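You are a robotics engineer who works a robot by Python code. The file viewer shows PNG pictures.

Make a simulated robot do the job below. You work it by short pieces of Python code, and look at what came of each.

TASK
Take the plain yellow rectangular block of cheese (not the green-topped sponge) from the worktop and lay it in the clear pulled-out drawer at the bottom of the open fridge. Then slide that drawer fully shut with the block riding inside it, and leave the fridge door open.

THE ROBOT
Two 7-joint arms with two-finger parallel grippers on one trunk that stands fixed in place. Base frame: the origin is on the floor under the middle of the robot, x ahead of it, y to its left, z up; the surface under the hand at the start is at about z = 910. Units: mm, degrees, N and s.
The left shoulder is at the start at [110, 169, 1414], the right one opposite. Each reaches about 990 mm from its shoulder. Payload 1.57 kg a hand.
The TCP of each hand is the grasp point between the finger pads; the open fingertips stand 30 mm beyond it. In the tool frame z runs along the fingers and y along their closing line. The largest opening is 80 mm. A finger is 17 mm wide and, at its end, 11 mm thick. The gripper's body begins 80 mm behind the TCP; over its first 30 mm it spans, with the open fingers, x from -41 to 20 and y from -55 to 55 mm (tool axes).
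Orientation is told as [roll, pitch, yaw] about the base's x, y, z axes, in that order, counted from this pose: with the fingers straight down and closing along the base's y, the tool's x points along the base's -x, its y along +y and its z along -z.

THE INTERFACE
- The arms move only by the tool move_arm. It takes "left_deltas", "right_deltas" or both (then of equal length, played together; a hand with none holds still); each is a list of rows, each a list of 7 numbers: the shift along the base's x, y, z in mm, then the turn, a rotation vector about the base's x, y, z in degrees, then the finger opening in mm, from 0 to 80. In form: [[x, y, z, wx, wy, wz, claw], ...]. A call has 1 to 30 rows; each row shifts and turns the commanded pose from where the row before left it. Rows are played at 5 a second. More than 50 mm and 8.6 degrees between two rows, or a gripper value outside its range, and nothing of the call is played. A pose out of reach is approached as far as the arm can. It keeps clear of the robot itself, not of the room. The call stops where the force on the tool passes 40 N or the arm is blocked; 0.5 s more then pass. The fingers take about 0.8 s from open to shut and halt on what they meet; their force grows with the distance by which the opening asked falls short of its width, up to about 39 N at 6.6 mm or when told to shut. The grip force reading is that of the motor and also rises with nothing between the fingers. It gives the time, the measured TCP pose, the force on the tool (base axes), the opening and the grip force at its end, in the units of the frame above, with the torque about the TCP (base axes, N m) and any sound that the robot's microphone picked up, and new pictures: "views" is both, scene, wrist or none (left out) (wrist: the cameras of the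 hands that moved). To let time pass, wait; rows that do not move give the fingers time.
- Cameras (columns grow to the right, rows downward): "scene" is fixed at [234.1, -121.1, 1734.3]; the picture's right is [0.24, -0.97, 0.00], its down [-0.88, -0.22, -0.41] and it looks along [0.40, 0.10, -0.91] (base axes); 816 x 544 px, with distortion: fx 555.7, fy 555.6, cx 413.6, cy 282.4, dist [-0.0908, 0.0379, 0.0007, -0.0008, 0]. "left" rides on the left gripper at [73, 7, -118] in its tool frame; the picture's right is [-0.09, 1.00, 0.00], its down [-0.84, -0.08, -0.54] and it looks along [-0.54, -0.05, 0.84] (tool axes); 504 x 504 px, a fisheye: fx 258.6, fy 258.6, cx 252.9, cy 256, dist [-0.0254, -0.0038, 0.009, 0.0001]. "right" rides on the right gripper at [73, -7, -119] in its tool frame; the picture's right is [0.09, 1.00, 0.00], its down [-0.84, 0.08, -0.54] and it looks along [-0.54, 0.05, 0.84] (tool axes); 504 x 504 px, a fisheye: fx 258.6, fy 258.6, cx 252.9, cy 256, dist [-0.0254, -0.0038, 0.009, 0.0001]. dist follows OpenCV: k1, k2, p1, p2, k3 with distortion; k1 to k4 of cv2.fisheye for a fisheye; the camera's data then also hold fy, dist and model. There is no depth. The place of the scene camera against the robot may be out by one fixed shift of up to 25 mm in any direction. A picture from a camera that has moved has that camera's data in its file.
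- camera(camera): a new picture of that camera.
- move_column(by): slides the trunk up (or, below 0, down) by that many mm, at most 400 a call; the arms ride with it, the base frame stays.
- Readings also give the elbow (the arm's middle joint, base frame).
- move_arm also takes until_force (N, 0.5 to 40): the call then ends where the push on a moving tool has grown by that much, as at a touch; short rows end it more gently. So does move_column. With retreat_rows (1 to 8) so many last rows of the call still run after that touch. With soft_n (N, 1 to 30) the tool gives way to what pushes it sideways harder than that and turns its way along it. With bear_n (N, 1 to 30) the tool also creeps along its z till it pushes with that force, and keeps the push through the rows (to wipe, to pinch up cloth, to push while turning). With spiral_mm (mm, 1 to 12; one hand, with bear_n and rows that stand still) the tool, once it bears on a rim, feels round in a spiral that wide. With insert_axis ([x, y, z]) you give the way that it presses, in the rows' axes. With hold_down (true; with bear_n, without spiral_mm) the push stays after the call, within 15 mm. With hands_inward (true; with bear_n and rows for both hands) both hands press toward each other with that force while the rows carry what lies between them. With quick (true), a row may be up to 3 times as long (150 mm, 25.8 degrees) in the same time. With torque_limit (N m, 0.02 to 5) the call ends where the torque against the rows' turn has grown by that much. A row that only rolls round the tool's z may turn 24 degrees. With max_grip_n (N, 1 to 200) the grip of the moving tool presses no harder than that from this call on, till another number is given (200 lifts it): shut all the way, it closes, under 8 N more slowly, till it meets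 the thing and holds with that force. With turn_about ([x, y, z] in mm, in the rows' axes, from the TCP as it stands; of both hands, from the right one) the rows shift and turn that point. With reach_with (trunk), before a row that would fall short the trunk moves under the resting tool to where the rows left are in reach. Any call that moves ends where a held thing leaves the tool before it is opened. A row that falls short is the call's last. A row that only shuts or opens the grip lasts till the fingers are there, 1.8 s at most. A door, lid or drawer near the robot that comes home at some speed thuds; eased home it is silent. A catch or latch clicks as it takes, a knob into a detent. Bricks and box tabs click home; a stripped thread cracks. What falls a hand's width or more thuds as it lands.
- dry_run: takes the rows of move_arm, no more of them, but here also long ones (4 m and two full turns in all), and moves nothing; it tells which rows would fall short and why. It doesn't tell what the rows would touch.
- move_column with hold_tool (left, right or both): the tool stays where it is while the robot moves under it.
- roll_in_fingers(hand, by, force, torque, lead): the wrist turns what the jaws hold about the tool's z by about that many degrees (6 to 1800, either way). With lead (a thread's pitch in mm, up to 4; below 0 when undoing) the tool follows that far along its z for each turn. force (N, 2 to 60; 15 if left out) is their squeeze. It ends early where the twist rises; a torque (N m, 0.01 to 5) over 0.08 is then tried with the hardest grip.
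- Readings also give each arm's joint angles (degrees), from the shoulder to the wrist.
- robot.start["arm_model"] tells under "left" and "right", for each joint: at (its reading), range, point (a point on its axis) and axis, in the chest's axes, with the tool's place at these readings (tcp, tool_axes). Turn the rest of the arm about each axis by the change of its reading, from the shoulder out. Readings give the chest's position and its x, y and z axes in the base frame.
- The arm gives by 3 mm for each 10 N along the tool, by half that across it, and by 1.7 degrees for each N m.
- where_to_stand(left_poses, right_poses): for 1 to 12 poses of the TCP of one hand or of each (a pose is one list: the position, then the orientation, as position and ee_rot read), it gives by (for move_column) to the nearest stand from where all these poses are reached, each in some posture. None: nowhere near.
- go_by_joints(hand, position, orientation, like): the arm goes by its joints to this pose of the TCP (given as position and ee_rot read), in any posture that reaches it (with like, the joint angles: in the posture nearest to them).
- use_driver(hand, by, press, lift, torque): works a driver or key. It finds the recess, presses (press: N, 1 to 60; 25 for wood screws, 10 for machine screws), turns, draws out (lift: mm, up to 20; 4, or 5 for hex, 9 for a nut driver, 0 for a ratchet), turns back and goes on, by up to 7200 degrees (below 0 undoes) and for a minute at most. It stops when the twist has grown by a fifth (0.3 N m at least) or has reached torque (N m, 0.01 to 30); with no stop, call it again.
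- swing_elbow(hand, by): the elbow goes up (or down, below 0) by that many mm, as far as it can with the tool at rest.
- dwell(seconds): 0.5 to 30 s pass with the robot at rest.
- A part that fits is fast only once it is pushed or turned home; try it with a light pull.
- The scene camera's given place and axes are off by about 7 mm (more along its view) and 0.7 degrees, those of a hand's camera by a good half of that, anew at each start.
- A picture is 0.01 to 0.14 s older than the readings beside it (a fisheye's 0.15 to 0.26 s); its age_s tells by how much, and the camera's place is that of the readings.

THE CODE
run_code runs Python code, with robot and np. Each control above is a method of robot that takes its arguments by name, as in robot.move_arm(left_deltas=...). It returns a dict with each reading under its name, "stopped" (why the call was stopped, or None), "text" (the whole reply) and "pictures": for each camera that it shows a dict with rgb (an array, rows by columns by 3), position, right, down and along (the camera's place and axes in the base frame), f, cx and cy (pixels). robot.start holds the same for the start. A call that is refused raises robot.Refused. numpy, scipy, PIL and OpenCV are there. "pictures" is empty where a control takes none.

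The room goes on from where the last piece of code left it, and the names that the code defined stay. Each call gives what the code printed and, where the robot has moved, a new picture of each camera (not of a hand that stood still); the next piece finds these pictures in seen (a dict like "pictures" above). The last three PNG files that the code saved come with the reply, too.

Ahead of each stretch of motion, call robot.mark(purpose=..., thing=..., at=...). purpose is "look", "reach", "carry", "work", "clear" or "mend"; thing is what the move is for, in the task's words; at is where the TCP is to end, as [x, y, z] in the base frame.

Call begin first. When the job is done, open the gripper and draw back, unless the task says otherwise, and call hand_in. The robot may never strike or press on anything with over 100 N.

Request:
begin()

```text
The code runs in /workdir/runs/start0.
time_s: 0.0
left_position: [654.6, 283.9, 1105.7]
left_ee_rot: [-0.1, 0.0, 0.0]
left_contact_force: [0.0, -0.3, 0.0]
left_moment: [0.01, -0.01, 0.0]
left_gripper_width: 80.0
left_finger_force: 0.0
left_joint angles: [57.3, 32.6, -29.5, 6.3, 7.7, -39.6, 5.3]
left_elbow: [459.6, 304.6, 1322.8]
right_position: [692.0, -270.7, 1170.1]
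right_ee_rot: [0.0, 0.1, 0.0]
right_contact_force: [0.4, -0.3, -1.0]
right_moment: [0.02, -0.01, 0.01]
right_gripper_width: 80.0
right_finger_force: 0.1
right_joint angles: [34.0, 37.3, -15.1, 2.0, 12.1, -38.9, -0.1]
right_elbow: [495.5, -269.4, 1393.9]
trunk travel left (down, up): [-727.0, 163.0]
chest position: [3.7, -0.8, 1327.7]
chest axes: [[1.0, -0.0002, -0.0034], [0.0002, 1.0, -0.0001], [0.0034, 0.0001, 1.0]]
at 0 s; pictures: scene, right, left
```

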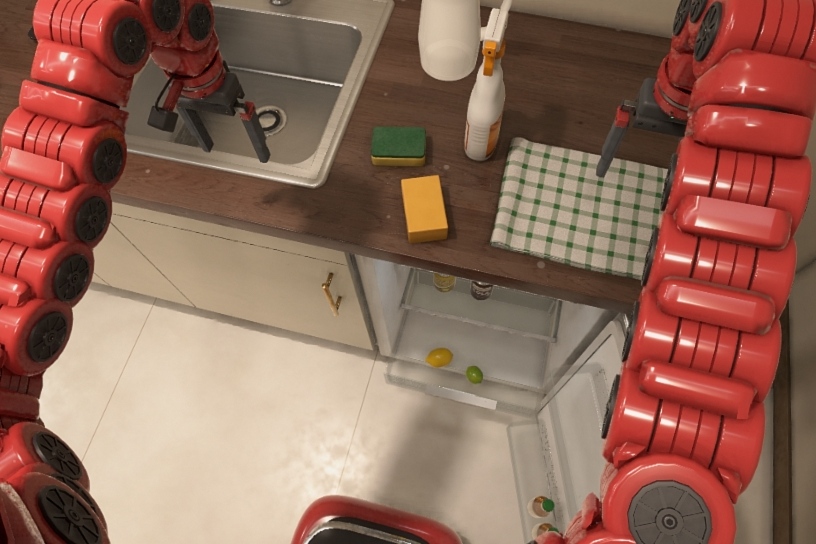

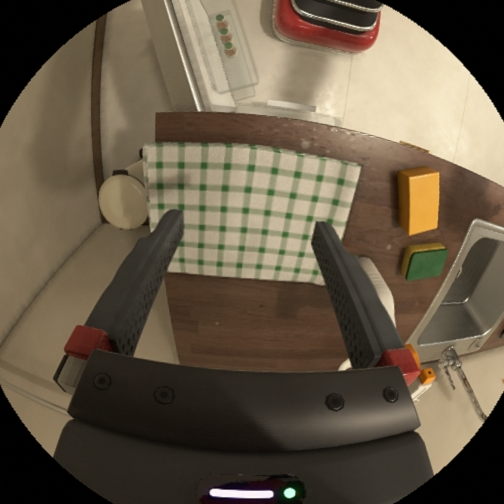

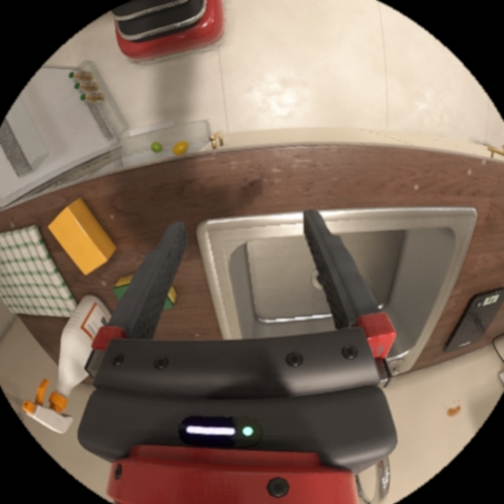

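```python
import cv2, json
from PIL import Image
S=robot.start
print(S.keys())
for k,p in S['pictures'].items():
    print(k,{a:(b if a!='rgb' else b.shape) for a,b in p.items()})
print(json.dumps(S['arm_model'],default=lambda o:np.array(o).tolist()))
def save(p,name,box=None,s=3):
    im=Image.fromarray(p['rgb'])
    if box: im=im.crop(box)
    im=im.resize((int(im.width*s),int(im.height*s)),Image.LANCZOS); im.save(name)
P0=S['pictures']
save(P0['scene'],'a.png',(340,240,660,544),3.5)
save(P0['scene'],'b.png',(340,100,520,260),6)
save(P0['left'],'c.png',(0,30,260,300),4)
```

```text
dict_keys(['stopped', 'text', 'time_s', 'left_position', 'left_ee_rot', 'left_contact_force', 'left_moment', 'left_gripper_width', 'left_finger_force', 'left_joint angles', 'left_elbow', 'right_position', 'right_ee_rot', 'right_contact_force', 'right_moment', 'right_gripper_width', 'right_finger_force', 'right_joint angles', 'right_elbow', 'trunk travel left (down, up)', 'chest position', 'chest axes', 'pictures', 'arm_model'])
scene {'position': array([ 234.1, -121.1, 1734.3]), 'right': array([ 0.2446, -0.9696,  0.    ]), 'down': array([-0.8823, -0.2226, -0.4147]), 'along': array([ 0.4021,  0.1014, -0.91  ]), 'f': 555.7, 'cx': 413.6, 'cy': 282.4, 'fy': 555.6, 'dist': array([-0.0908,  0.0379,  0.0007, -0.0008,  0.    ]), 'model': 'radial', 'age_s': 0.123, 'rgb': (544, 816, 3)}
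right {'position': array([ 618.3, -277.8, 1288.8]), 'right': array([-9.230e-02,  9.957e-01,  3.000e-04]), 'down': array([0.8375, 0.0775, 0.5409]), 'along': array([ 0.5386,  0.0502, -0.841 ]), 'f': 258.6, 'cx': 252.9, 'cy': 256.0, 'fy': 258.6, 'dist': array([-0.0254, -0.0038,  0.009 ,  0.0001]), 'model': 'fisheye', 'age_s': 0.234, 'rgb': (504, 504, 3)}
left {'position': array([ 581.9,  290.1, 1223.5]), 'right': array([9.090e-02, 9.958e-01, 5.000e-04]), 'down': array([ 0.8377, -0.0767,  0.5406]), 'along': array([ 0.5385, -0.0488, -0.8412]), 'f': 258.6, 'cx': 252.9, 'cy': 256.0, 'fy': 258.6, 'dist': array([-0.0254, -0.0038,  0.009 ,  0.0001]), 'model': 'fisheye', 'age_s': 0.179, 'rgb': (504, 504, 3)}
{"left": {"at": [57.25, 32.61, -29.53, 6.28, 7.69, -39.6, 5.31], "range": [[-141.0, 141.0], [-24.0, 37.0], [-36.0, 36.0], [-17.0, 37.0], [-164.0, 164.0], [-39.0, 39.0], [-172.0, 172.0]], "point": [[105.1, 169.2, 86.0], [150.7, 239.3, -71.5], [232.3, 313.7, -56.5], [454.1, 301.3, -2.9], [504.2, 296.6, 25.2], [644.8, 283.6, -2.9], [645.2, 283.6, -62.9]], "axis": [[-0.0034, -0.0001, 1.0], [2.5232, -1.6228, 0.0085], [-0.1545, -0.2298, 1.9807], [-0.1076, -3.9709, -0.469], [-0.8696, 0.0811, -0.487], [-0.2778, -2.9871, -0.0013], [-0.0061, 0.0001, 1.0]], "slides": [false, false, false, false, false, false, false], "tcp": [646.1, 283.5, -217.9], "tool_axes": [[-1.0, 0.0001, -0.0061], [0.0001, 1.0, -0.0001], [0.0061, -0.0001, -1.0]]}, "right": {"at": [34.05, 37.27, -15.13, 2.04, 12.14, -38.86, -0.1], "range": [[-141.0, 141.0], [-24.0, 37.0], [-36.0, 36.0], [-17.0, 37.0], [-164.0, 164.0], [-39.0, 39.0], [-172.0, 172.0]], "point": [[105.1, -169.5, 85.9], [180.5, -220.1, -60.0], [275.8, -266.5, -17.6], [489.3, -271.1, 68.3], [540.6, -271.2, 94.3], [682.0, -271.4, 62.4], [682.3, -271.4, 2.4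]], "axis": [[0.0034, 0.0001, -1.0], [-1.6796, -2.4857, -0.0061], [0.6224, -0.416, -1.8546], [-0.3862, -3.9105, 0.7475], [0.8918, -0.0016, 0.4524], [-0.0044, -3.0, -0.002], [0.0054, 0.0006, -1.0]], "slides": [false, false, false, false, false, false, false], "tcp": [683.2, -271.3, -152.6], "tool_axes": [[-1.0, -0.0002, -0.0054], [-0.0002, 1.0, 0.0006], [0.0054, 0.0006, -1.0]]}}
at 0 s; pictures: a.png, b.png, c.png
```

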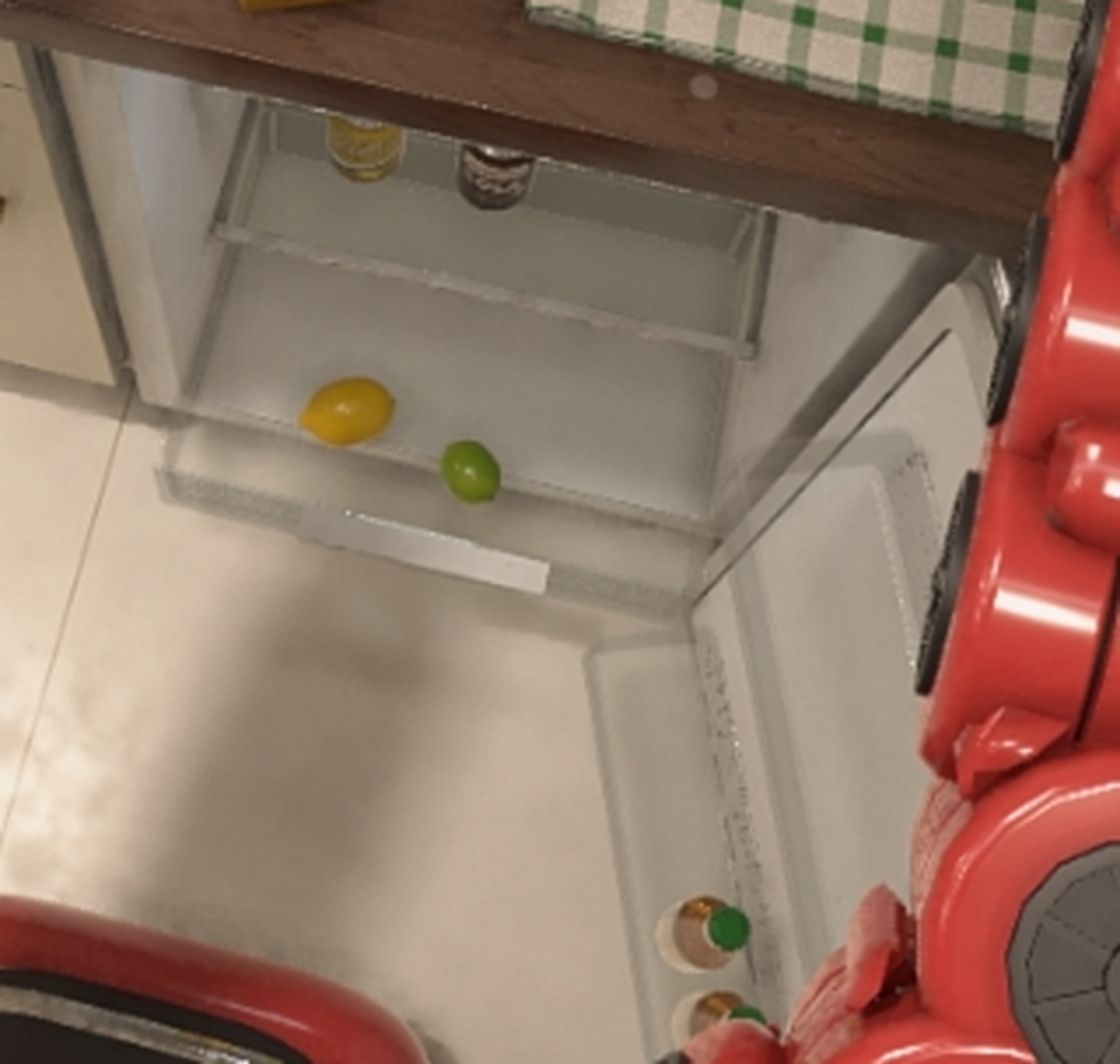

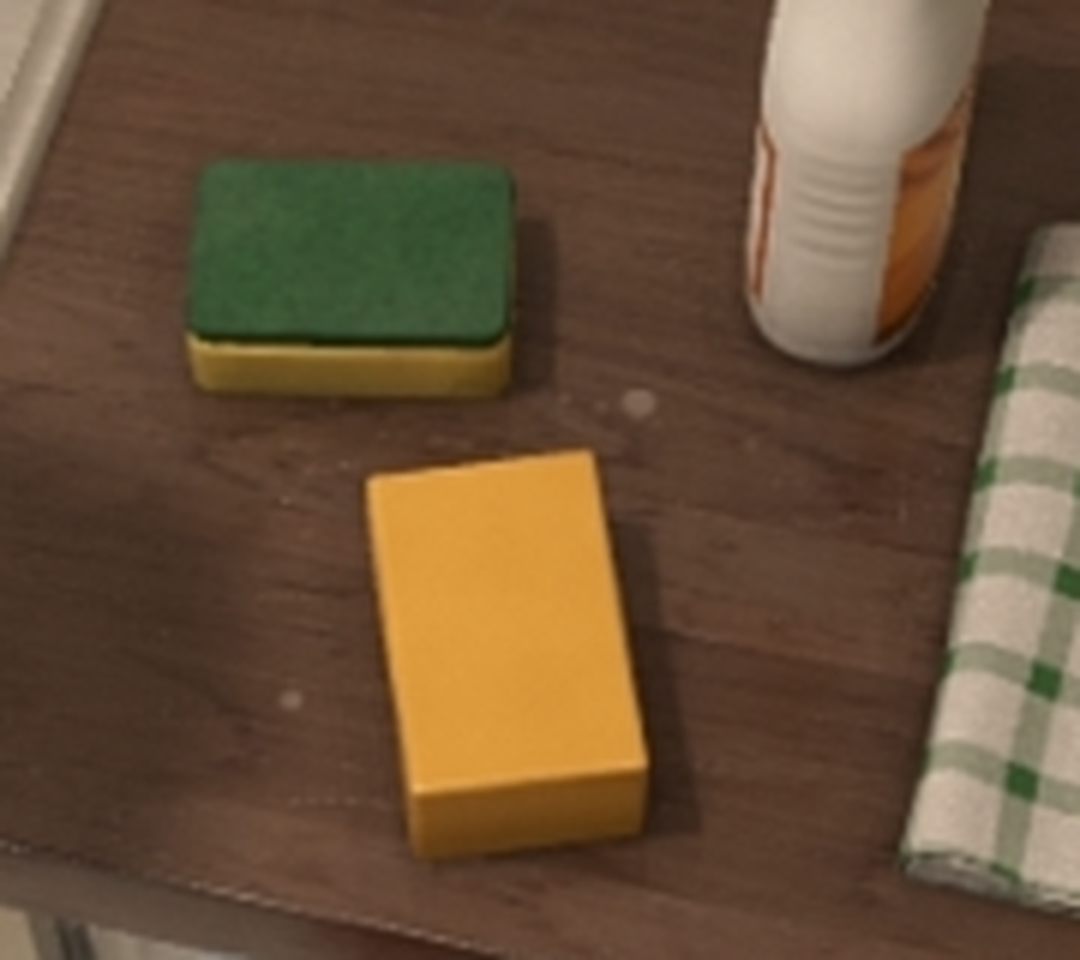

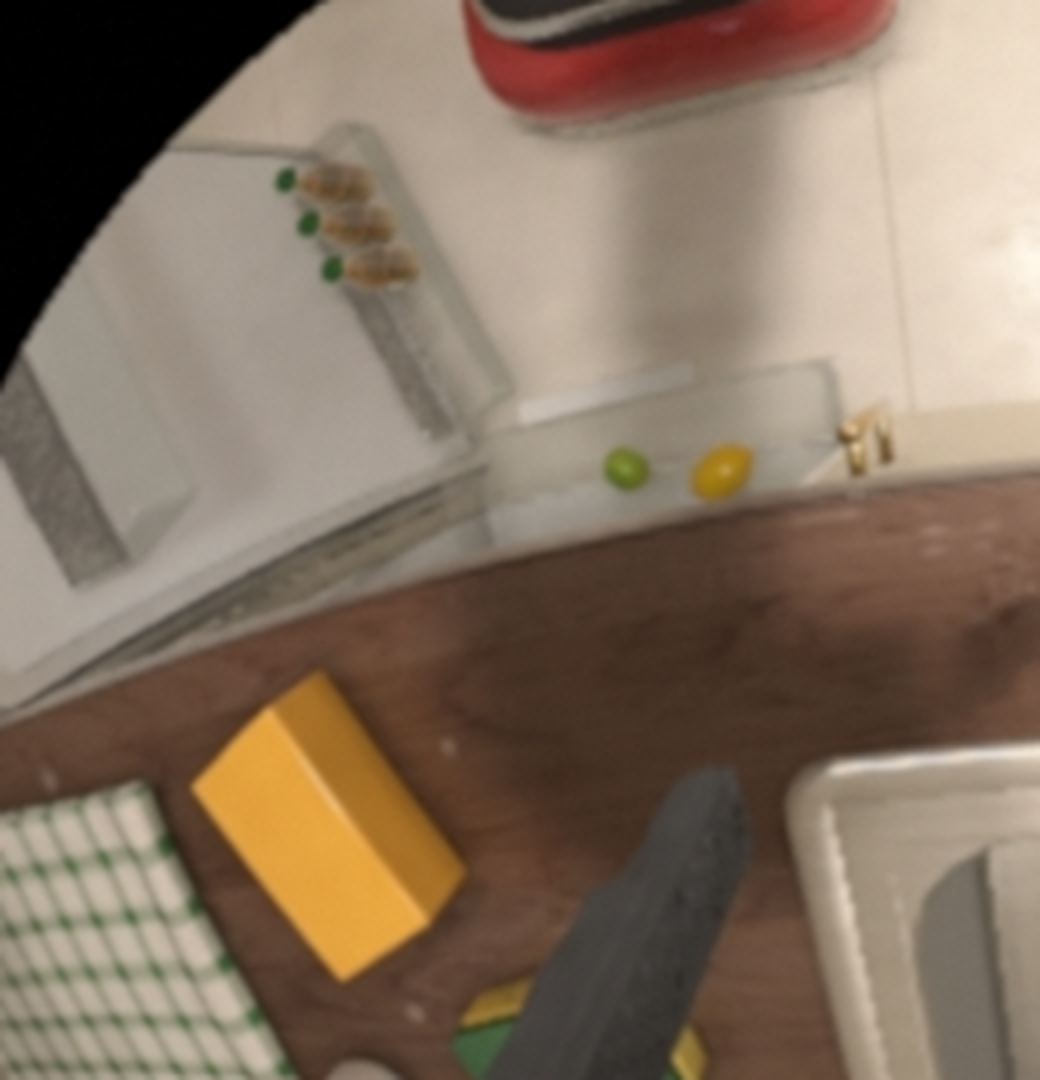

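```python
save(P0['right'],'a.png',(370,130,480,300),6)
save(P0['right'],'b.png',(130,0,400,140),4)
def ray(p,u,v):
    K=np.array([[p['f'],0,p['cx']],[0,p['fy'],p['cy']],[0,0,1.]])
    pt=np.array([[[u,v]]],float)
    if p['model']=='fisheye':
        x=(u-p['cx'])/p['f'];y=(v-p['cy'])/p['fy'];td=np.hypot(x,y);k=p['dist'];t=td
        for i in range(30):
            t=td/(1+k[0]*t**2+k[1]*t**4+k[2]*t**6+k[3]*t**8)
        d=np.array([np.sin(t)*x/max(td,1e-9),np.sin(t)*y/max(td,1e-9),np.cos(t)])
    else:
        x,y=cv2.undistortPoints(pt,K,p['dist'])[0,0]; d=np.array([x,y,1])
    d=d[0]*p['right']+d[1]*p['down']+d[2]*p['along']
    return np.array(p['position'],float),d/np.linalg.norm(d)
def proj(p,X):
    X=np.array(X,float)-p['position']; c=np.array([X@p['right'],X@p['down'],X@p['along']])
    if p['model']=='fisheye':
        r=np.hypot(c[0],c[1]);t=np.arctan2(r,c[2]);k=p['dist'];td=t*(1+k[0]*t**2+k[1]*t**4+k[2]*t**6+k[3]*t**8)
        return np.array([p['cx']+p['f']*td*c[0]/r,p['cy']+p['fy']*td*c[1]/r])
    K=np.array([[p['f'],0,p['cx']],[0,p['fy'],p['cy']],[0,0,1.]])
    return cv2.projectPoints(c[None],np.zeros(3),np.zeros(3),K,p['dist'])[0][0,0]
def onz(p,u,v,z):
    o,d=ray(p,u,v);return o+d*(z-o[2])/d[2]
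def tri(*obs):
    A=np.zeros((3,3));b=np.zeros(3);R=[ray(*o) for o in obs]
    for o,d in R:
        M=np.eye(3)-np.outer(d,d);A+=M;b+=M@o
    X=np.linalg.solve(A,b)
    return X.round(1),[round(float(np.linalg.norm(np.cross(X-o,d))),1) for o,d in R]
def cz(box,s): return lambda x,y:(box[0]+(x+.5)/s-.5,box[1]+(y+.5)/s-.5)
sa=cz((340,240),3.5); sb=cz((340,100),6); lc=cz((0,30),4)
sc,L,R_=P0['scene'],P0['left'],P0['right']
print('cheese')
for s_,l_ in [((368,480),(425,925)),((593,452),(343,982)),((646,765),(192,787)),((415,793),(272,712)),((418,858),(320,672))]:
    print(tri((sc,*sb(*s_)),(L,*lc(*l_))))
print('lemon',tri((sc,*sa(348,411)),(L,*lc(722,471))))
print('lime',tri((sc,*sa(471,471)),(L,*lc(627,468))))
print('handle L',tri((sc,*sa(303,520)),(L,*lc(693,374))))
print('handle R',tri((sc,*sa(547,577)),(L,*lc(519,413))))
print('corner FL',tri((sc,*sa(158,470)),(L,*lc(832,360))))
print('bottle',tri((sc,*sa(729,928)),(L,*lc(332,269))))
```

```text
cheese
(array([768.4,  38.4, 926.9]), [7.4, 7.4])
(array([794.5, -22.9, 925.7]), [7.7, 7.7])
(array([691.3, -60. , 930.4]), [8.9, 8.9])
(array([6.692e+02, 6.000e-01, 9.275e+02]), [8.4, 8.4])
(array([6.679e+02, 3.000e-01, 8.915e+02]), [9.1, 9.1])
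lemon (array([728.3, -65.1,  57.5]), [18.9, 18.9])
lime (array([ 703.5, -183.6,   48.3]), [19.0, 19.0])
handle L (array([604. , -53. , 145.3]), [16.6, 16.6])
handle R (array([ 602.2, -257.7,  153.9]), [18.0, 18.0])
corner FL (array([620.7,  83.8, 108.3]), [22.8, 22.8])
bottle (array([ 366.3, -435.1,  208. ]), [15.5, 15.5])
at 0 s; pictures: a.png, b.png
```

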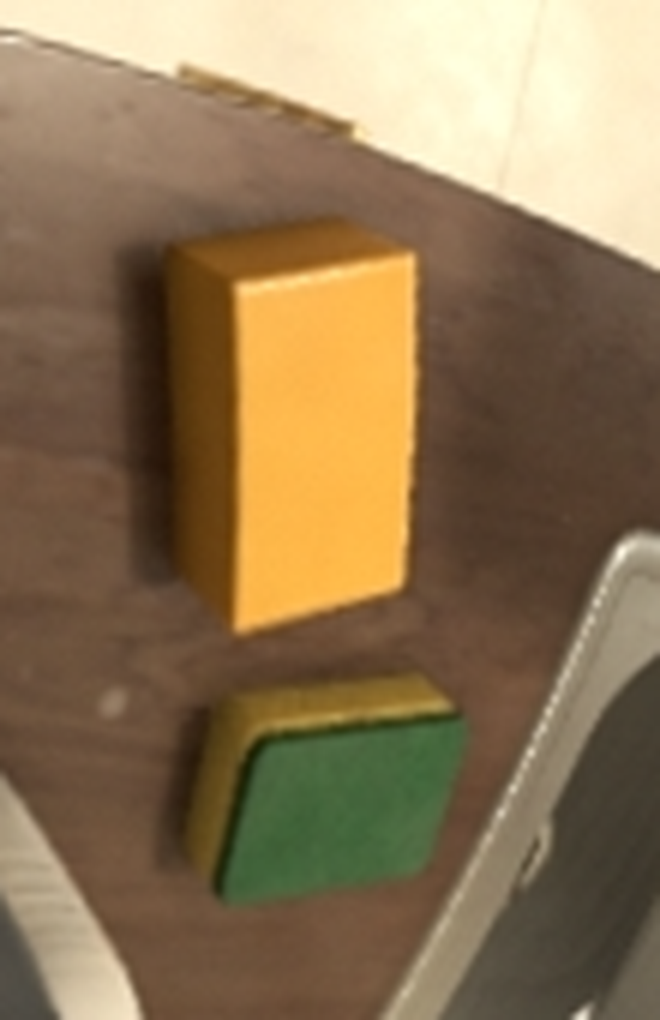

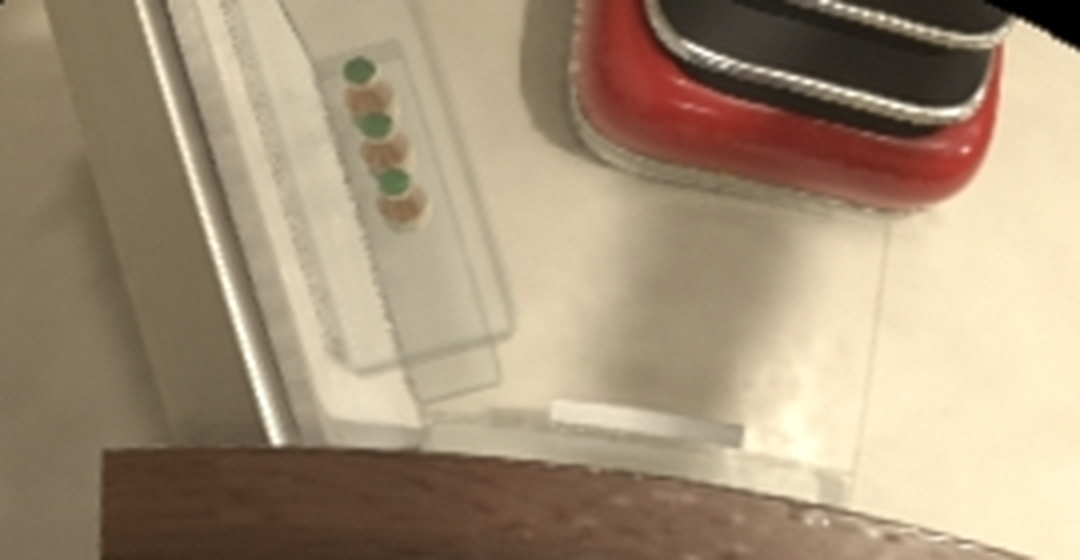

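```python
from scipy.optimize import least_squares
from scipy.spatial.transform import Rotation as Rot
ra=cz((370,130),6); rb=cz((130,0),4)
pts={
'c_farL':{'s':sb(368,480),'l':lc(425,925),'r':ra(405,587)},
'c_farR':{'s':sb(593,452),'l':lc(343,982),'r':ra(236,635)},
'c_nearR':{'s':sb(646,765),'l':lc(192,787),'r':ra(237,284)},
'c_nearL':{'s':sb(415,793),'l':lc(272,712),'r':ra(416,252)},
'c_nearLb':{'s':sb(418,858),'l':lc(320,672),'r':ra(338,214)},
'c_nearRb':{'s':sb(641,833),'r':ra(167,245)},
'spot':{'s':sb(638,403),'l':lc(414,1013),'r':ra(112,702)},
'spot2':{'s':sb(291,700),'l':lc(448,745)},
'lemon':{'s':sa(348,411),'l':lc(722,471)},
'lime':{'s':sa(471,471),'l':lc(627,468)},
'hL':{'s':sa(303,520),'l':lc(693,374),'r':rb(743,436)},
'hR':{'s':sa(547,577),'l':lc(519,413),'r':rb(551,412)},
'cap1':{'s':sa(729,928),'l':lc(332,269),'r':rb(393,181)},
'cap2':{'l':lc(308,224),'r':rb(375,125)},
'cap3':{'l':lc(286,180),'r':rb(359,71)},
'towel':{'s':sb(905,865),'l':lc(148,782),'r':(362,165)},
}
cams={'s':sc,'l':L,'r':R_}
def adj(p,v):
    q=dict(p);Rm=Rot.from_rotvec(np.radians(v[3:6])).as_matrix()
    q['position']=p['position']+v[:3]
    for k in('right','down','along'):q[k]=Rm@p[k]
    return q
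def bundle(pts,cams,sig):
    names=list(pts);cn=list(cams)
    X0=[tri(*[(cams[c],*uv) for c,uv in pts[n].items()])[0] for n in names]
    def f(x):
        C={c:adj(cams[c],x[6*i:6*i+6]) for i,c in enumerate(cn)}
        X=x[6*len(cn):].reshape(-1,3);r=[]
        for n,Xi in zip(names,X):
            for c,uv in pts[n].items(): r+=list((proj(C[c],Xi)-uv)/0.5)
        for i,c in enumerate(cn): r+=list(x[6*i:6*i+3]/sig[c][0])+list(x[6*i+3:6*i+6]/sig[c][1])
        return np.array(r)
    s=least_squares(f,np.r_[np.zeros(6*len(cn)),np.ravel(X0)],loss='soft_l1',x_scale='jac')
    C={c:adj(cams[c],s.x[6*i:6*i+6]) for i,c in enumerate(cn)}
    for i,c in enumerate(cn):print(c,s.x[6*i:6*i+6].round(2))
    X=dict(zip(names,s.x[6*len(cn):].reshape(-1,3)))
    for n in names: print(n,X[n].round(1),{c:(proj(C[c],X[n])-uv).round(1).tolist() for c,uv in pts[n].items()})
    return C,X,s.x
C,X,xx=bundle(pts,cams,{'s':(14,.5),'l':(2.5,.3),'r':(2.5,.3)})
```

```text
s [  0.71  13.89 -10.11   0.66   0.52   0.06]
l [-2.97  0.21  5.41 -0.53 -0.08 -0.14]
r [ 2.88 -0.53 -3.37 -0.19 -0.08 -0.15]
c_farL [745.9  54.4 952.3] {'s': [0.2, -0.5], 'l': [0.1, -0.1], 'r': [0.1, -0.3]}
c_farR [770.3  -3.6 951.2] {'s': [-0.1, -0.3], 'l': [-0.0, 0.0], 'r': [-0.1, -0.3]}
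c_nearR [674.3 -40.6 952.3] {'s': [0.0, 0.1], 'l': [-0.0, -0.0], 'r': [0.1, 0.1]}
c_nearL [652.7  17.6 950.5] {'s': [-0.2, -0.1], 'l': [-0.3, -0.6], 'r': [-0.3, 0.6]}
c_nearLb [652.1  16.4 914.8] {'s': [0.4, 0.2], 'l': [0.1, -0.2], 'r': [0.3, 0.4]}
c_nearRb [674.5 -40.7 914.6] {'s': [0.0, 0.0], 'r': [0.0, 0.0]}
spot [816.7  -8.7 912.5] {'s': [0.6, 0.2], 'l': [0.3, 0.2], 'r': [0.4, -0.1]}
spot2 [693.   64.9 912.8] {'s': [-0.1, 0.3], 'l': [-0.0, 0.3]}
lemon [702.8 -44.1 136.9] {'s': [-0.1, 0.1], 'l': [-0.1, 0.2]}
lime [ 679.4 -155.9  127.8] {'s': [-0.1, 0.1], 'l': [-0.1, 0.3]}
hL [585.5 -33.3 214.7] {'s': [-0.0, -0.1], 'l': [-0.1, -0.5], 'r': [-0.1, 0.3]}
hR [ 586.  -227.9  219.3] {'s': [0.0, -0.0], 'l': [0.1, 0.4], 'r': [0.0, -0.5]}
cap1 [ 360.4 -397.7  268.4] {'s': [0.1, -0.1], 'l': [0.1, -0.4], 'r': [0.0, -0.0]}
cap2 [ 299.8 -419.8  271.5] {'l': [-0.0, -0.1], 'r': [0.0, 0.1]}
cap3 [ 238.3 -440.4  273.6] {'l': [-0.0, -0.0], 'r': [0.0, 0.0]}
towel [ 678.4 -110.4  920.2] {'s': [-1.9, -0.0], 'l': [-0.2, 0.3], 'r': [-0.5, -0.1]}
at 0 s; pictures: none, as the robot has not moved
```

```python
s_,l_,r_=C['s'],C['l'],C['r']
print('worktop edge')
for uv in [sb(0,845),sb(480,950),sa(500,100),sa(1000,208)]: print(onz(s_,*uv,912).round(0))
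for uv in [rb(104,451),rb(700,465),rb(1070,533)]: print(onz(r_,*uv,912).round(0))
def along(p,uv,zs):
    return [onz(p,*uv,z).round(0).tolist() for z in zs]
print('shelf FL',along(s_,sa(217,232),[250,300,350,400,450,500]))
print('shelf FR',along(s_,sa(755,352),[250,300,350,400,450,500]))
print('drawer FL top',along(s_,sa(157,468),[180,200,220,240]))
print('drawer FL ?',along(s_,sa(160,497),[180,200,220,240]))
print('drawer FR top',along(s_,sa(690,612),[180,200,220,240]))
print('fridge L bottom',along(s_,sa(140,400),[0,50,100]))
print('fridge L inner bottom',along(s_,sa(182,405),[0,50,100]))
print('fridge R inner bottom',along(s_,sa(715,530),[0,50,100]))
print('door bin corner',along(s_,sa(587,655),[150,200,250,300]))
print('door bin',tri((s_,*sa(587,655)),(r_,*rb(499,384))),tri((s_,*sa(587,655)),(l_,*lc(512,388))))
print('drawer corner',tri((s_,*sa(157,468)),(l_,*lc(832,360))),tri((s_,*sa(160,497)),(l_,*lc(832,360))))
print('base',along(s_,(385,505),[0,100,200,300]),along(r_,rb(780,195),[0,100,200,300]))
im=sc['rgb'][240:440,340:640].astype(float)
im=np.clip((im-90)*2.2,0,255).astype(np.uint8)
Image.fromarray(im).resize((1500,1000),Image.BICUBIC).save('a.png')
```

```text
worktop edge
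[630. 131. 912.]
[630.  -6. 912.]
[ 636. -109.  912.]
[ 638. -342.  912.]
[ 628. -420.  912.]
[ 622. -207.  912.]
[614. -55. 912.]
shelf FL [[791.0, 89.0, 250.0], [772.0, 83.0, 300.0], [754.0, 76.0, 350.0], [735.0, 69.0, 400.0], [716.0, 63.0, 450.0], [697.0, 56.0, 500.0]]
shelf FR [[795.0, -353.0, 250.0], [776.0, -344.0, 300.0], [757.0, -336.0, 350.0], [738.0, -328.0, 400.0], [719.0, -319.0, 450.0], [700.0, -311.0, 500.0]]
drawer FL top [[606.0, 94.0, 180.0], [601.0, 91.0, 200.0], [597.0, 88.0, 220.0], [592.0, 86.0, 240.0]]
drawer FL ? [[584.0, 85.0, 180.0], [579.0, 82.0, 200.0], [575.0, 80.0, 220.0], [570.0, 77.0, 240.0]]
drawer FR top [[595.0, -347.0, 180.0], [590.0, -344.0, 200.0], [585.0, -340.0, 220.0], [581.0, -337.0, 240.0]]
fridge L bottom [[708.0, 149.0, 0.0], [694.0, 142.0, 50.0], [680.0, 134.0, 100.0]]
fridge L inner bottom [[712.0, 110.0, 0.0], [699.0, 104.0, 50.0], [685.0, 98.0, 100.0]]
fridge R inner bottom [[714.0, -384.0, 0.0], [700.0, -376.0, 50.0], [687.0, -368.0, 100.0]]
door bin corner [[548.0, -277.0, 150.0], [538.0, -271.0, 200.0], [528.0, -266.0, 250.0], [518.0, -261.0, 300.0]]
door bin (array([ 557.5, -281.6,  103.3]), [0.1, 0.1]) (array([ 553. , -279.3,  125.7]), [0.1, 0.1])
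drawer corner (array([603.4,  96.5, 176.1]), [4.4, 4.4]) (array([598.9,  90.7, 121.8]), [2.5, 2.5])
base [[269.0, 11.0, 0.0], [267.0, 4.0, 100.0], [265.0, -3.0, 200.0], [263.0, -10.0, 300.0]] [[245.0, 26.0, 0.0], [275.0, 2.0, 100.0], [304.0, -21.0, 200.0], [333.0, -45.0, 300.0]]
at 0 s; pictures: a.png
```

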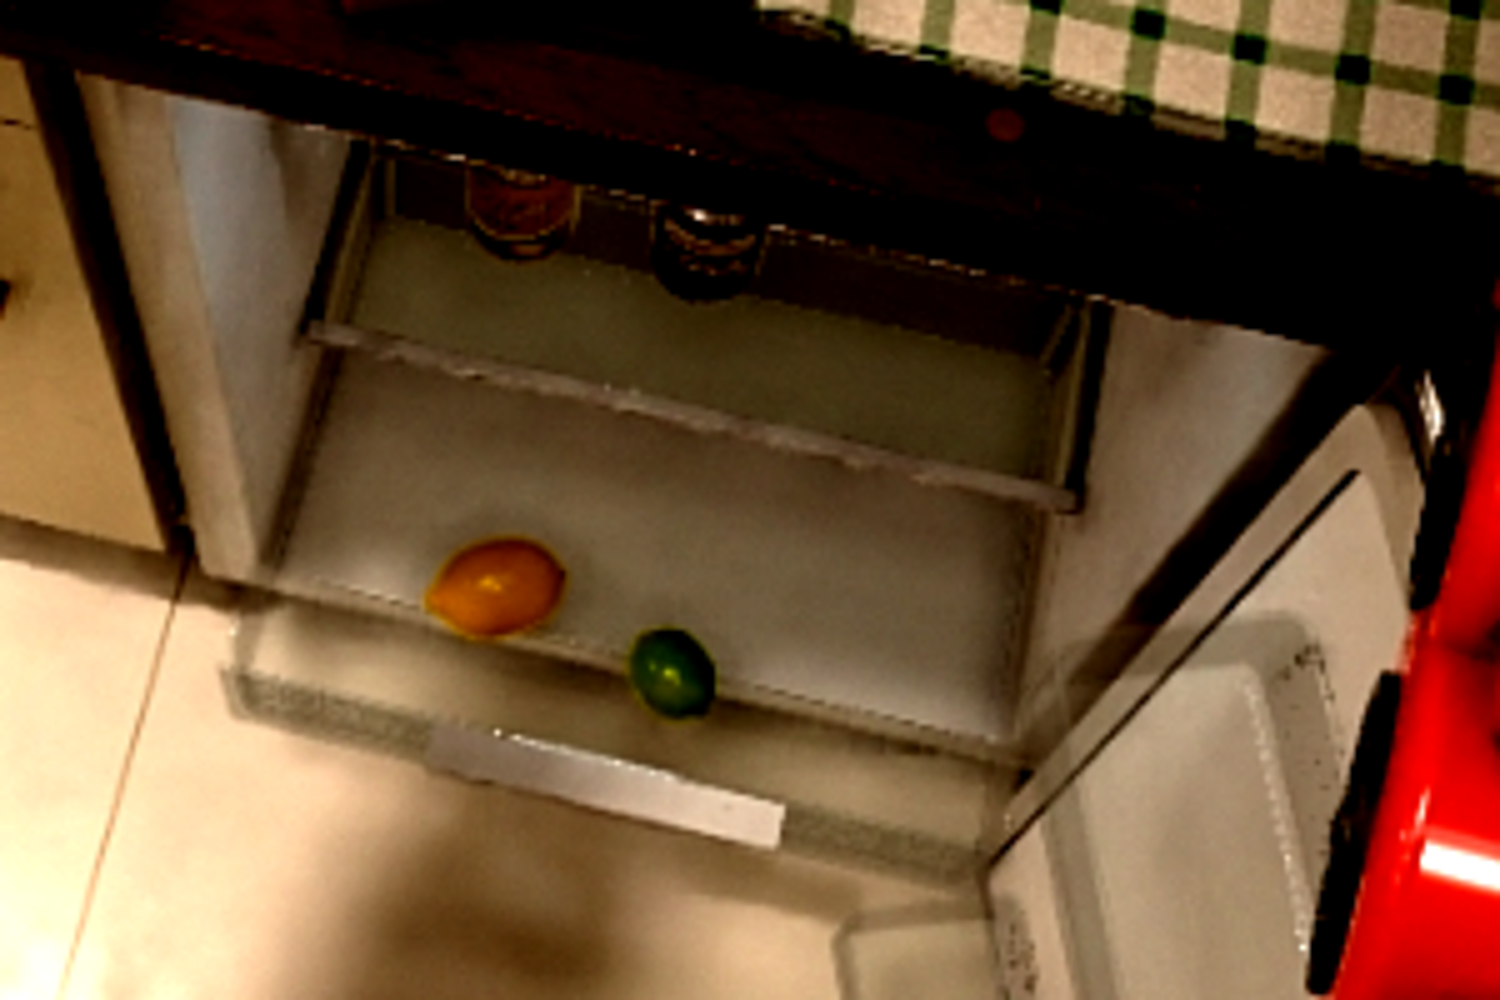

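```python
print('door top')
for uv in [rb(48,0),rb(168,440),rb(128,0),rb(275,440),rb(165,0),rb(305,440),rb(190,0),rb(335,350),rb(360,372),rb(513,332),rb(420,0)]:
    print(np.round(uv),along(r_,uv,[500,600,700,860]))
print('scene door',along(s_,sa(950,285),[800,860]),along(s_,sa(948,330),[800,860]),along(s_,sa(693,605),[50,100]))
print('upper bin',tri((r_,*rb(513,332)),(l_,*lc(190,490))),tri((r_,*rb(345,365)),(l_,*lc(75,585))))
print('spray base',onz(s_,479,148,912), 'trigger',tri((s_,489,70),(l_,45,381)),'nozzle',tri((s_,492,48),(l_,29,408)))
save(P0['left'],'a.png',(0,260,160,460),5)
save(P0['scene'],'b.png',(400,0,560,180),5)
save(P0['scene'],'c.png',(560,0,816,260),4)
for poses in ([[715,-265,140],[0,0,0]],[[695,-265,140],[0,0,-90]],[[695,-265,140],[0,0,90]],[[750,-130,235],[0,-40,0]],[[540,-130,235],[0,-40,0]],[[711,7,945],[0,0,21]],[[500,-100,1000],[0,0,0]]):
    print(poses,robot.where_to_stand(right_poses=[poses[0]+poses[1]])['text'])
```

```text
door top
[142.  -0.] [[229.0, -657.0, 500.0], [279.0, -609.0, 600.0], [329.0, -561.0, 700.0], [409.0, -484.0, 860.0]]
[172. 110.] [[629.0, -524.0, 500.0], [628.0, -493.0, 600.0], [627.0, -462.0, 700.0], [625.0, -412.0, 860.0]]
[162.  -0.] [[242.0, -589.0, 500.0], [290.0, -550.0, 600.0], [339.0, -510.0, 700.0], [416.0, -447.0, 860.0]]
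[198. 110.] [[630.0, -441.0, 500.0], [629.0, -420.0, 600.0], [628.0, -400.0, 700.0], [626.0, -366.0, 860.0]]
[171.  -0.] [[246.0, -559.0, 500.0], [294.0, -523.0, 600.0], [342.0, -488.0, 700.0], [418.0, -430.0, 860.0]]
[206. 110.] [[630.0, -418.0, 500.0], [629.0, -401.0, 600.0], [628.0, -383.0, 700.0], [626.0, -354.0, 860.0]]
[177.  -0.] [[249.0, -539.0, 500.0], [296.0, -506.0, 600.0], [344.0, -473.0, 700.0], [420.0, -420.0, 860.0]]
[213.  87.] [[559.0, -401.0, 500.0], [567.0, -385.0, 600.0], [575.0, -370.0, 700.0], [587.0, -345.0, 860.0]]
[220.  93.] [[576.0, -381.0, 500.0], [581.0, -368.0, 600.0], [587.0, -355.0, 700.0], [597.0, -334.0, 860.0]]
[258.  83.] [[537.0, -274.0, 500.0], [548.0, -275.0, 600.0], [558.0, -275.0, 700.0], [576.0, -276.0, 860.0]]
[235.  -0.] [[257.0, -366.0, 500.0], [303.0, -355.0, 600.0], [350.0, -344.0, 700.0], [424.0, -326.0, 860.0]]
scene door [[645.0, -353.0, 800.0], [618.0, -337.0, 860.0]] [[620.0, -355.0, 800.0], [595.0, -339.0, 860.0]] [[631.0, -368.0, 50.0], [620.0, -361.0, 100.0]]
upper bin (array([ 554.7, -275.1,  668.8]), [0.5, 0.5]) (array([ 583.8, -359.2,  731.2]), [1.6, 1.6])
spray base [871.780771   -56.64912393 912.        ] trigger (array([ 852.9,  -56.7, 1116.4]), [1.9, 1.9]) nozzle (array([ 844.1,  -56.4, 1170.1]), [1.4, 1.4])
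[[715, -265, 140], [0, 0, 0]] by: None
[[695, -265, 140], [0, 0, -90]] by: None
[[695, -265, 140], [0, 0, 90]] by: None
[[750, -130, 235], [0, -40, 0]] by: -700.0
[[540, -130, 235], [0, -40, 0]] by: -500.0
[[711, 7, 945], [0, 0, 21]] by: None
[[500, -100, 1000], [0, 0, 0]] by: 100.0
at 0 s; pictures: scene, a.png, b.png, c.png
```

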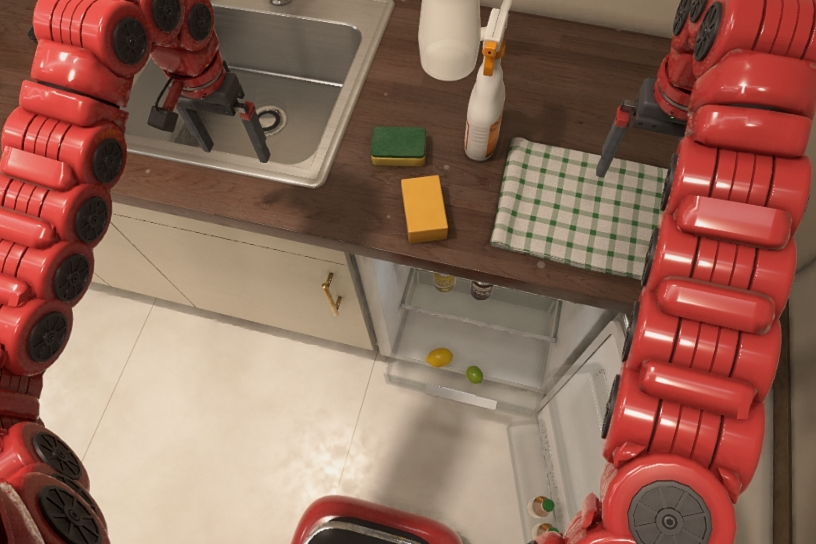

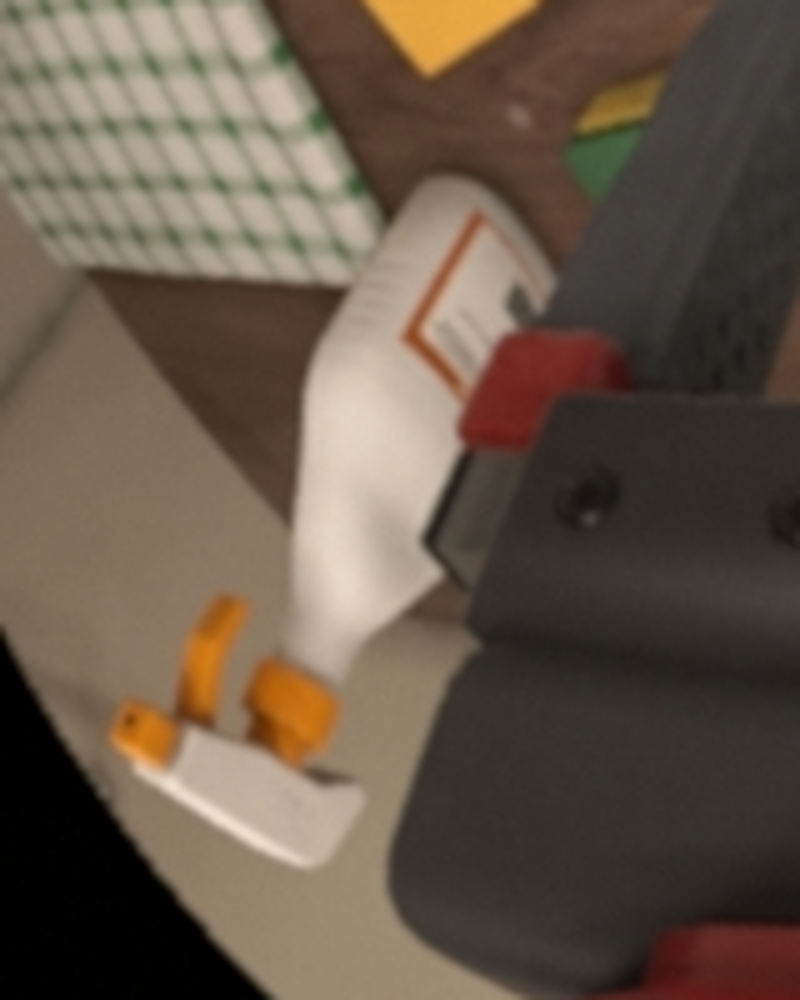

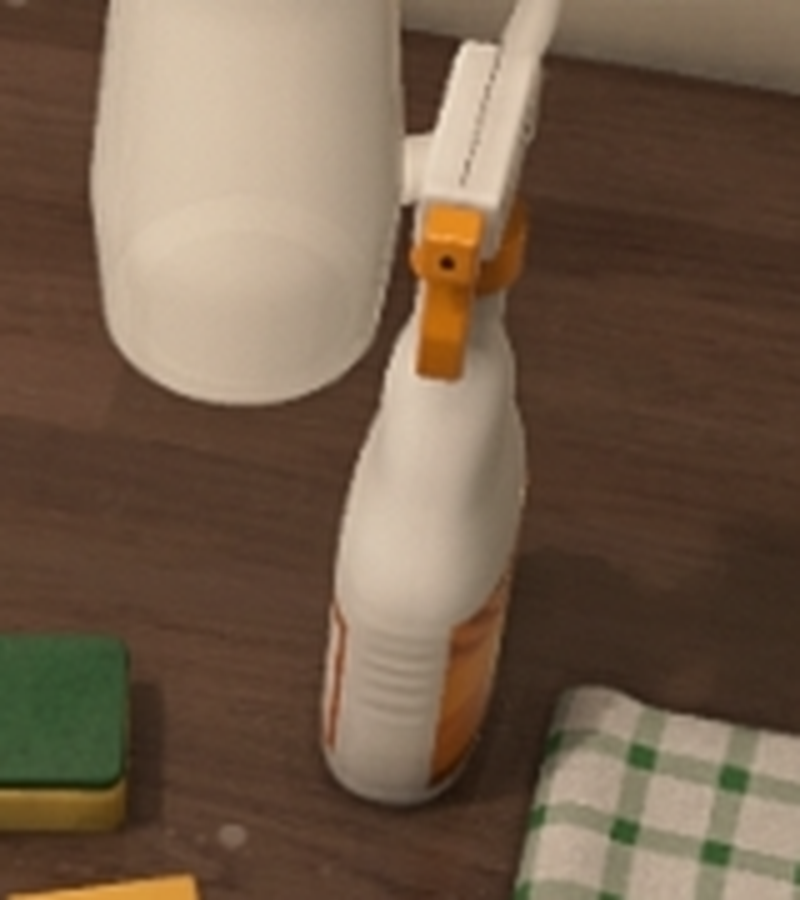

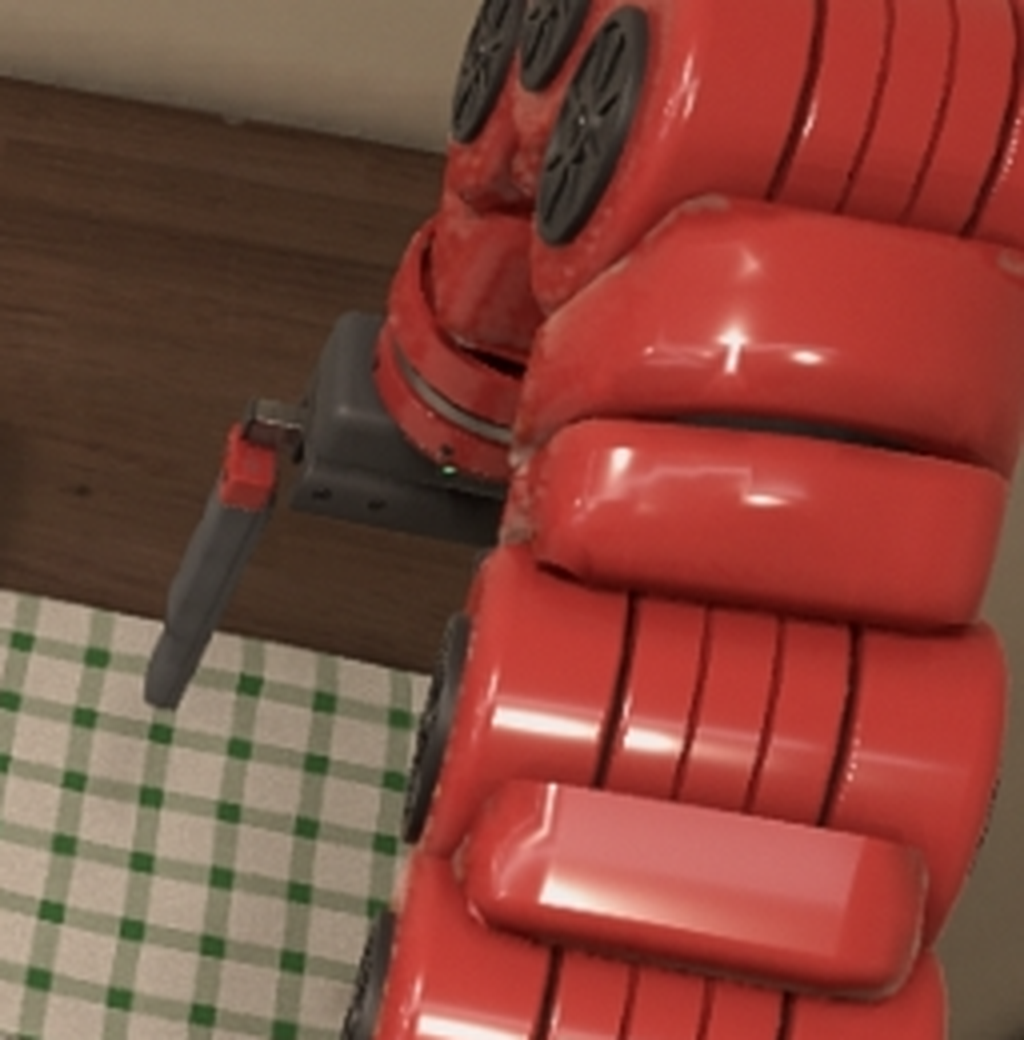

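```python
def ws(hand,*poses):
    r=robot.where_to_stand(**{hand+'_poses':[list(map(float,p)) for p in poses]})
    return r['text']
import time
t=time.time()
for hand in('left','right'):
    for pitch in (0,-15,-30):
        print(hand,pitch,'cheese',ws(hand,[711,7,945,0,pitch,21]), '| drawer',[ws(hand,[x,y,140,0,pitch,0]) for x,y in((650,-265),(715,-265),(650,30),(715,30))])
print(time.time()-t)
r=robot.where_to_stand(right_poses=[[500,-100,1000,0,0,0]]);print(r.keys())
print(robot.dry_run(right_deltas=[[19,278,-225,0,0,21,80]])['text'])
print(robot.dry_run(left_deltas=[[56,-277,-160,0,0,21,80]])['text'])
```

```text
left 0 cheese by: None | drawer ['by: None', 'by: None', 'by: -700.0', 'by: None']
left -15 cheese by: -100.0 | drawer ['by: None', 'by: None', 'by: -700.0', 'by: -700.0']
left -30 cheese by: 0.0 | drawer ['by: None', 'by: None', 'by: -700.0', 'by: -700.0']
right 0 cheese by: None | drawer ['by: -700.0', 'by: None', 'by: -700.0', 'by: None']
right -15 cheese by: -100.0 | drawer ['by: -700.0', 'by: -700.0', 'by: -700.0', 'by: -700.0']
right -30 cheese by: 0.0 | drawer ['by: -700.0', 'by: -700.0', 'by: -700.0', 'by: -700.0']
2.7706801891326904
dict_keys(['stopped', 'text', 'by', 'pictures'])
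right hand would fall short: row 1 (row 1: the arm can't take that pose from this posture; short by 28.0 mm and 2.0 degrees; no clear posture reaches the last pose from here; it does with the tool turned by [14.0, -6.0, 0.0] degrees about the base axes; with reach_with the robot looks for a place from which the rows are in reach)
left hand would fall short: row 1 (row 1: the arm can't take that pose from this posture; short by 13.0 mm and 1.0 degrees; the last pose is in reach with the trunk moved by -50.0 mm; with reach_with the robot looks for a place from which the rows are in reach)
at 0 s; pictures: scene
```

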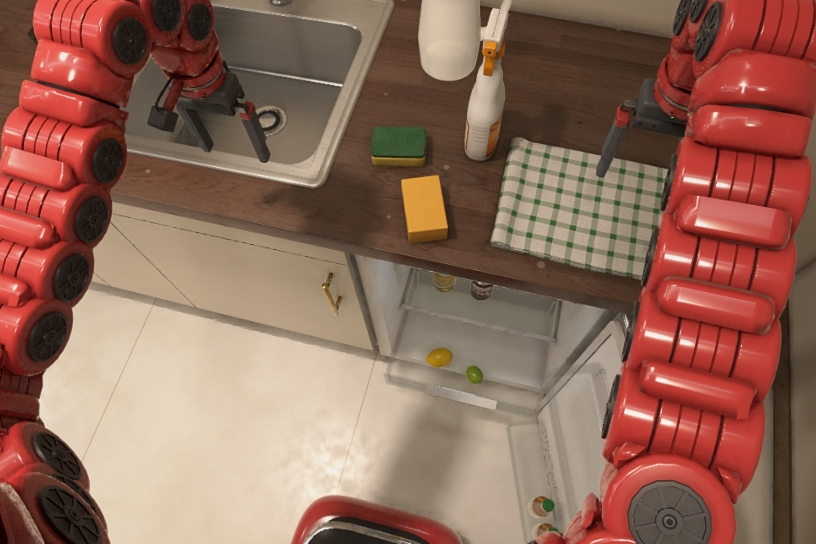

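```python
AM=S['arm_model']
def fk(hand,q,chest=None,axes=None):
    m=AM[hand];Rm=np.eye(3);t=np.zeros(3);pts=[]
    for i in range(7):
        p=np.array(m['point'][i]);a=np.array(m['axis'][i])
        pts.append(Rm@p+t)
        Ri=Rot.from_rotvec(a*np.radians(q[i]-m['at'][i])).as_matrix()
        t=t+Rm@(p-Ri@p);Rm=Rm@Ri
    tcp=Rm@np.array(m['tcp'])+t;T=Rm@np.array(m['tool_axes']).T
    pts.append(tcp);pts=np.array(pts)
    A=np.array(S['chest axes'] if axes is None else axes).T;c=np.array(S['chest position'] if chest is None else chest)
    return pts@A.T+c,A@T
R0=np.diag([-1.,1,-1])
def ori(rpy): return Rot.from_euler('xyz',rpy,degrees=True).as_matrix()@R0
def ik(hand,pos,rpy,dz=0,q0=None,w=0.05):
    m=AM[hand];rg=np.array(m['range']);q0=np.array(m['at'] if q0 is None else q0,float)
    ch=np.array(S['chest position'])+[0,0,dz];T0=ori(rpy);mul=np.linalg.norm(m['axis'],axis=1)
    def f(q):
        P,T=fk(hand,q,ch)
        return np.r_[P[-1]-pos,np.degrees(Rot.from_matrix(T@T0.T).as_rotvec())*5,w*(q-q0)*mul]
    s=least_squares(f,np.clip(q0,rg[:,0]+.01,rg[:,1]-.01),bounds=(rg[:,0],rg[:,1]))
    return s.x,np.linalg.norm(s.fun[:6]),fk(hand,s.x,ch)[0]
np.set_printoptions(suppress=True,precision=1,linewidth=160)
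print(fk('right',S['right_joint angles'])[0])
def rv(a,b): return np.degrees(Rot.from_matrix(ori(b)@ori(a).T).as_rotvec())
rp=np.array(S['right_position']);rr=S['right_ee_rot']
def dr(pos,rpy):
    return robot.dry_run(right_deltas=[list(np.array(pos)-rp)+list(rv(rr,rpy))+[80]])['text'][:230]
for pos,rpy in [([711,7,952],[0,-8,21]),([711,7,952],[0,-10,21]),([700,3,952],[0,-5,21]),([700,3,952],[0,-8,21]),([690,-1,952],[0,0,21]),([690,-1,952],[0,-4,21]),
   ([680,-265,148+727],[0,0,0]),([690,-265,148+727],[0,-5,0]),([700,-265,148+727],[0,-8,0]),([715,-265,148+727],[0,-10,0])]:
    q,e,P=ik('right',pos,rpy)
    print(pos,rpy,q,round(e,1),dr(pos,rpy))
```

```text
[[ 109.1 -170.3 1413.3]
 [ 184.  -220.9 1267.1]
 [ 279.4 -267.2 1309.4]
 [ 493.1 -271.8 1394.9]
 [ 544.5 -271.9 1420.6]
 [ 685.7 -272.3 1388.1]
 [ 685.6 -272.4 1328.1]
 [ 685.5 -272.4 1173.1]]
[711, 7, 952] [0, -8, 21] [  6.4  27.1 -16.    3.9  -5.2 -30.1   3.6] 0.0 every row is in reach
[711, 7, 952] [0, -10, 21] [  9.7  27.2 -18.5   3.4  -6.  -28.9   5.3] 0.0 every row is in reach
[700, 3, 952] [0, -5, 21] [  6.5  27.2 -16.1   3.7  -4.8 -30.9   3.8] 0.0 every row is in reach
[700, 3, 952] [0, -8, 21] [ 11.3  27.5 -19.6   2.8  -5.7 -29.2   6.2] 0.0 every row is in reach
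[690, -1, 952] [0, 0, 21] [  2.3  27.1 -12.9   4.4  -3.9 -33.2   1.7] 0.1 every row is in reach
[690, -1, 952] [0, -4, 21] [  9.5  27.5 -18.2   3.   -4.8 -30.6   5.3] 0.0 every row is in reach
[680, -265, 875] [0, 0, 0] [ 28.8  24.7 -13.5   2.7  -7.1 -28.8  -2.3] 0.0 every row is in reach
[690, -265, 875] [0, -5, 0] [ 32.6  24.9 -16.2   1.8  -8.1 -26.4  -0.3] 0.1 every row is in reach
[700, -265, 875] [0, -8, 0] [ 33.2  24.8 -16.6   1.9  -8.6 -25.5  -0.1] 0.1 every row is in reach
[715, -265, 875] [0, -10, 0] [ 30.4  24.4 -14.6   3.   -7.8 -25.7  -1.9] 0.0 every row is in reach
at 0 s; pictures: scene
```

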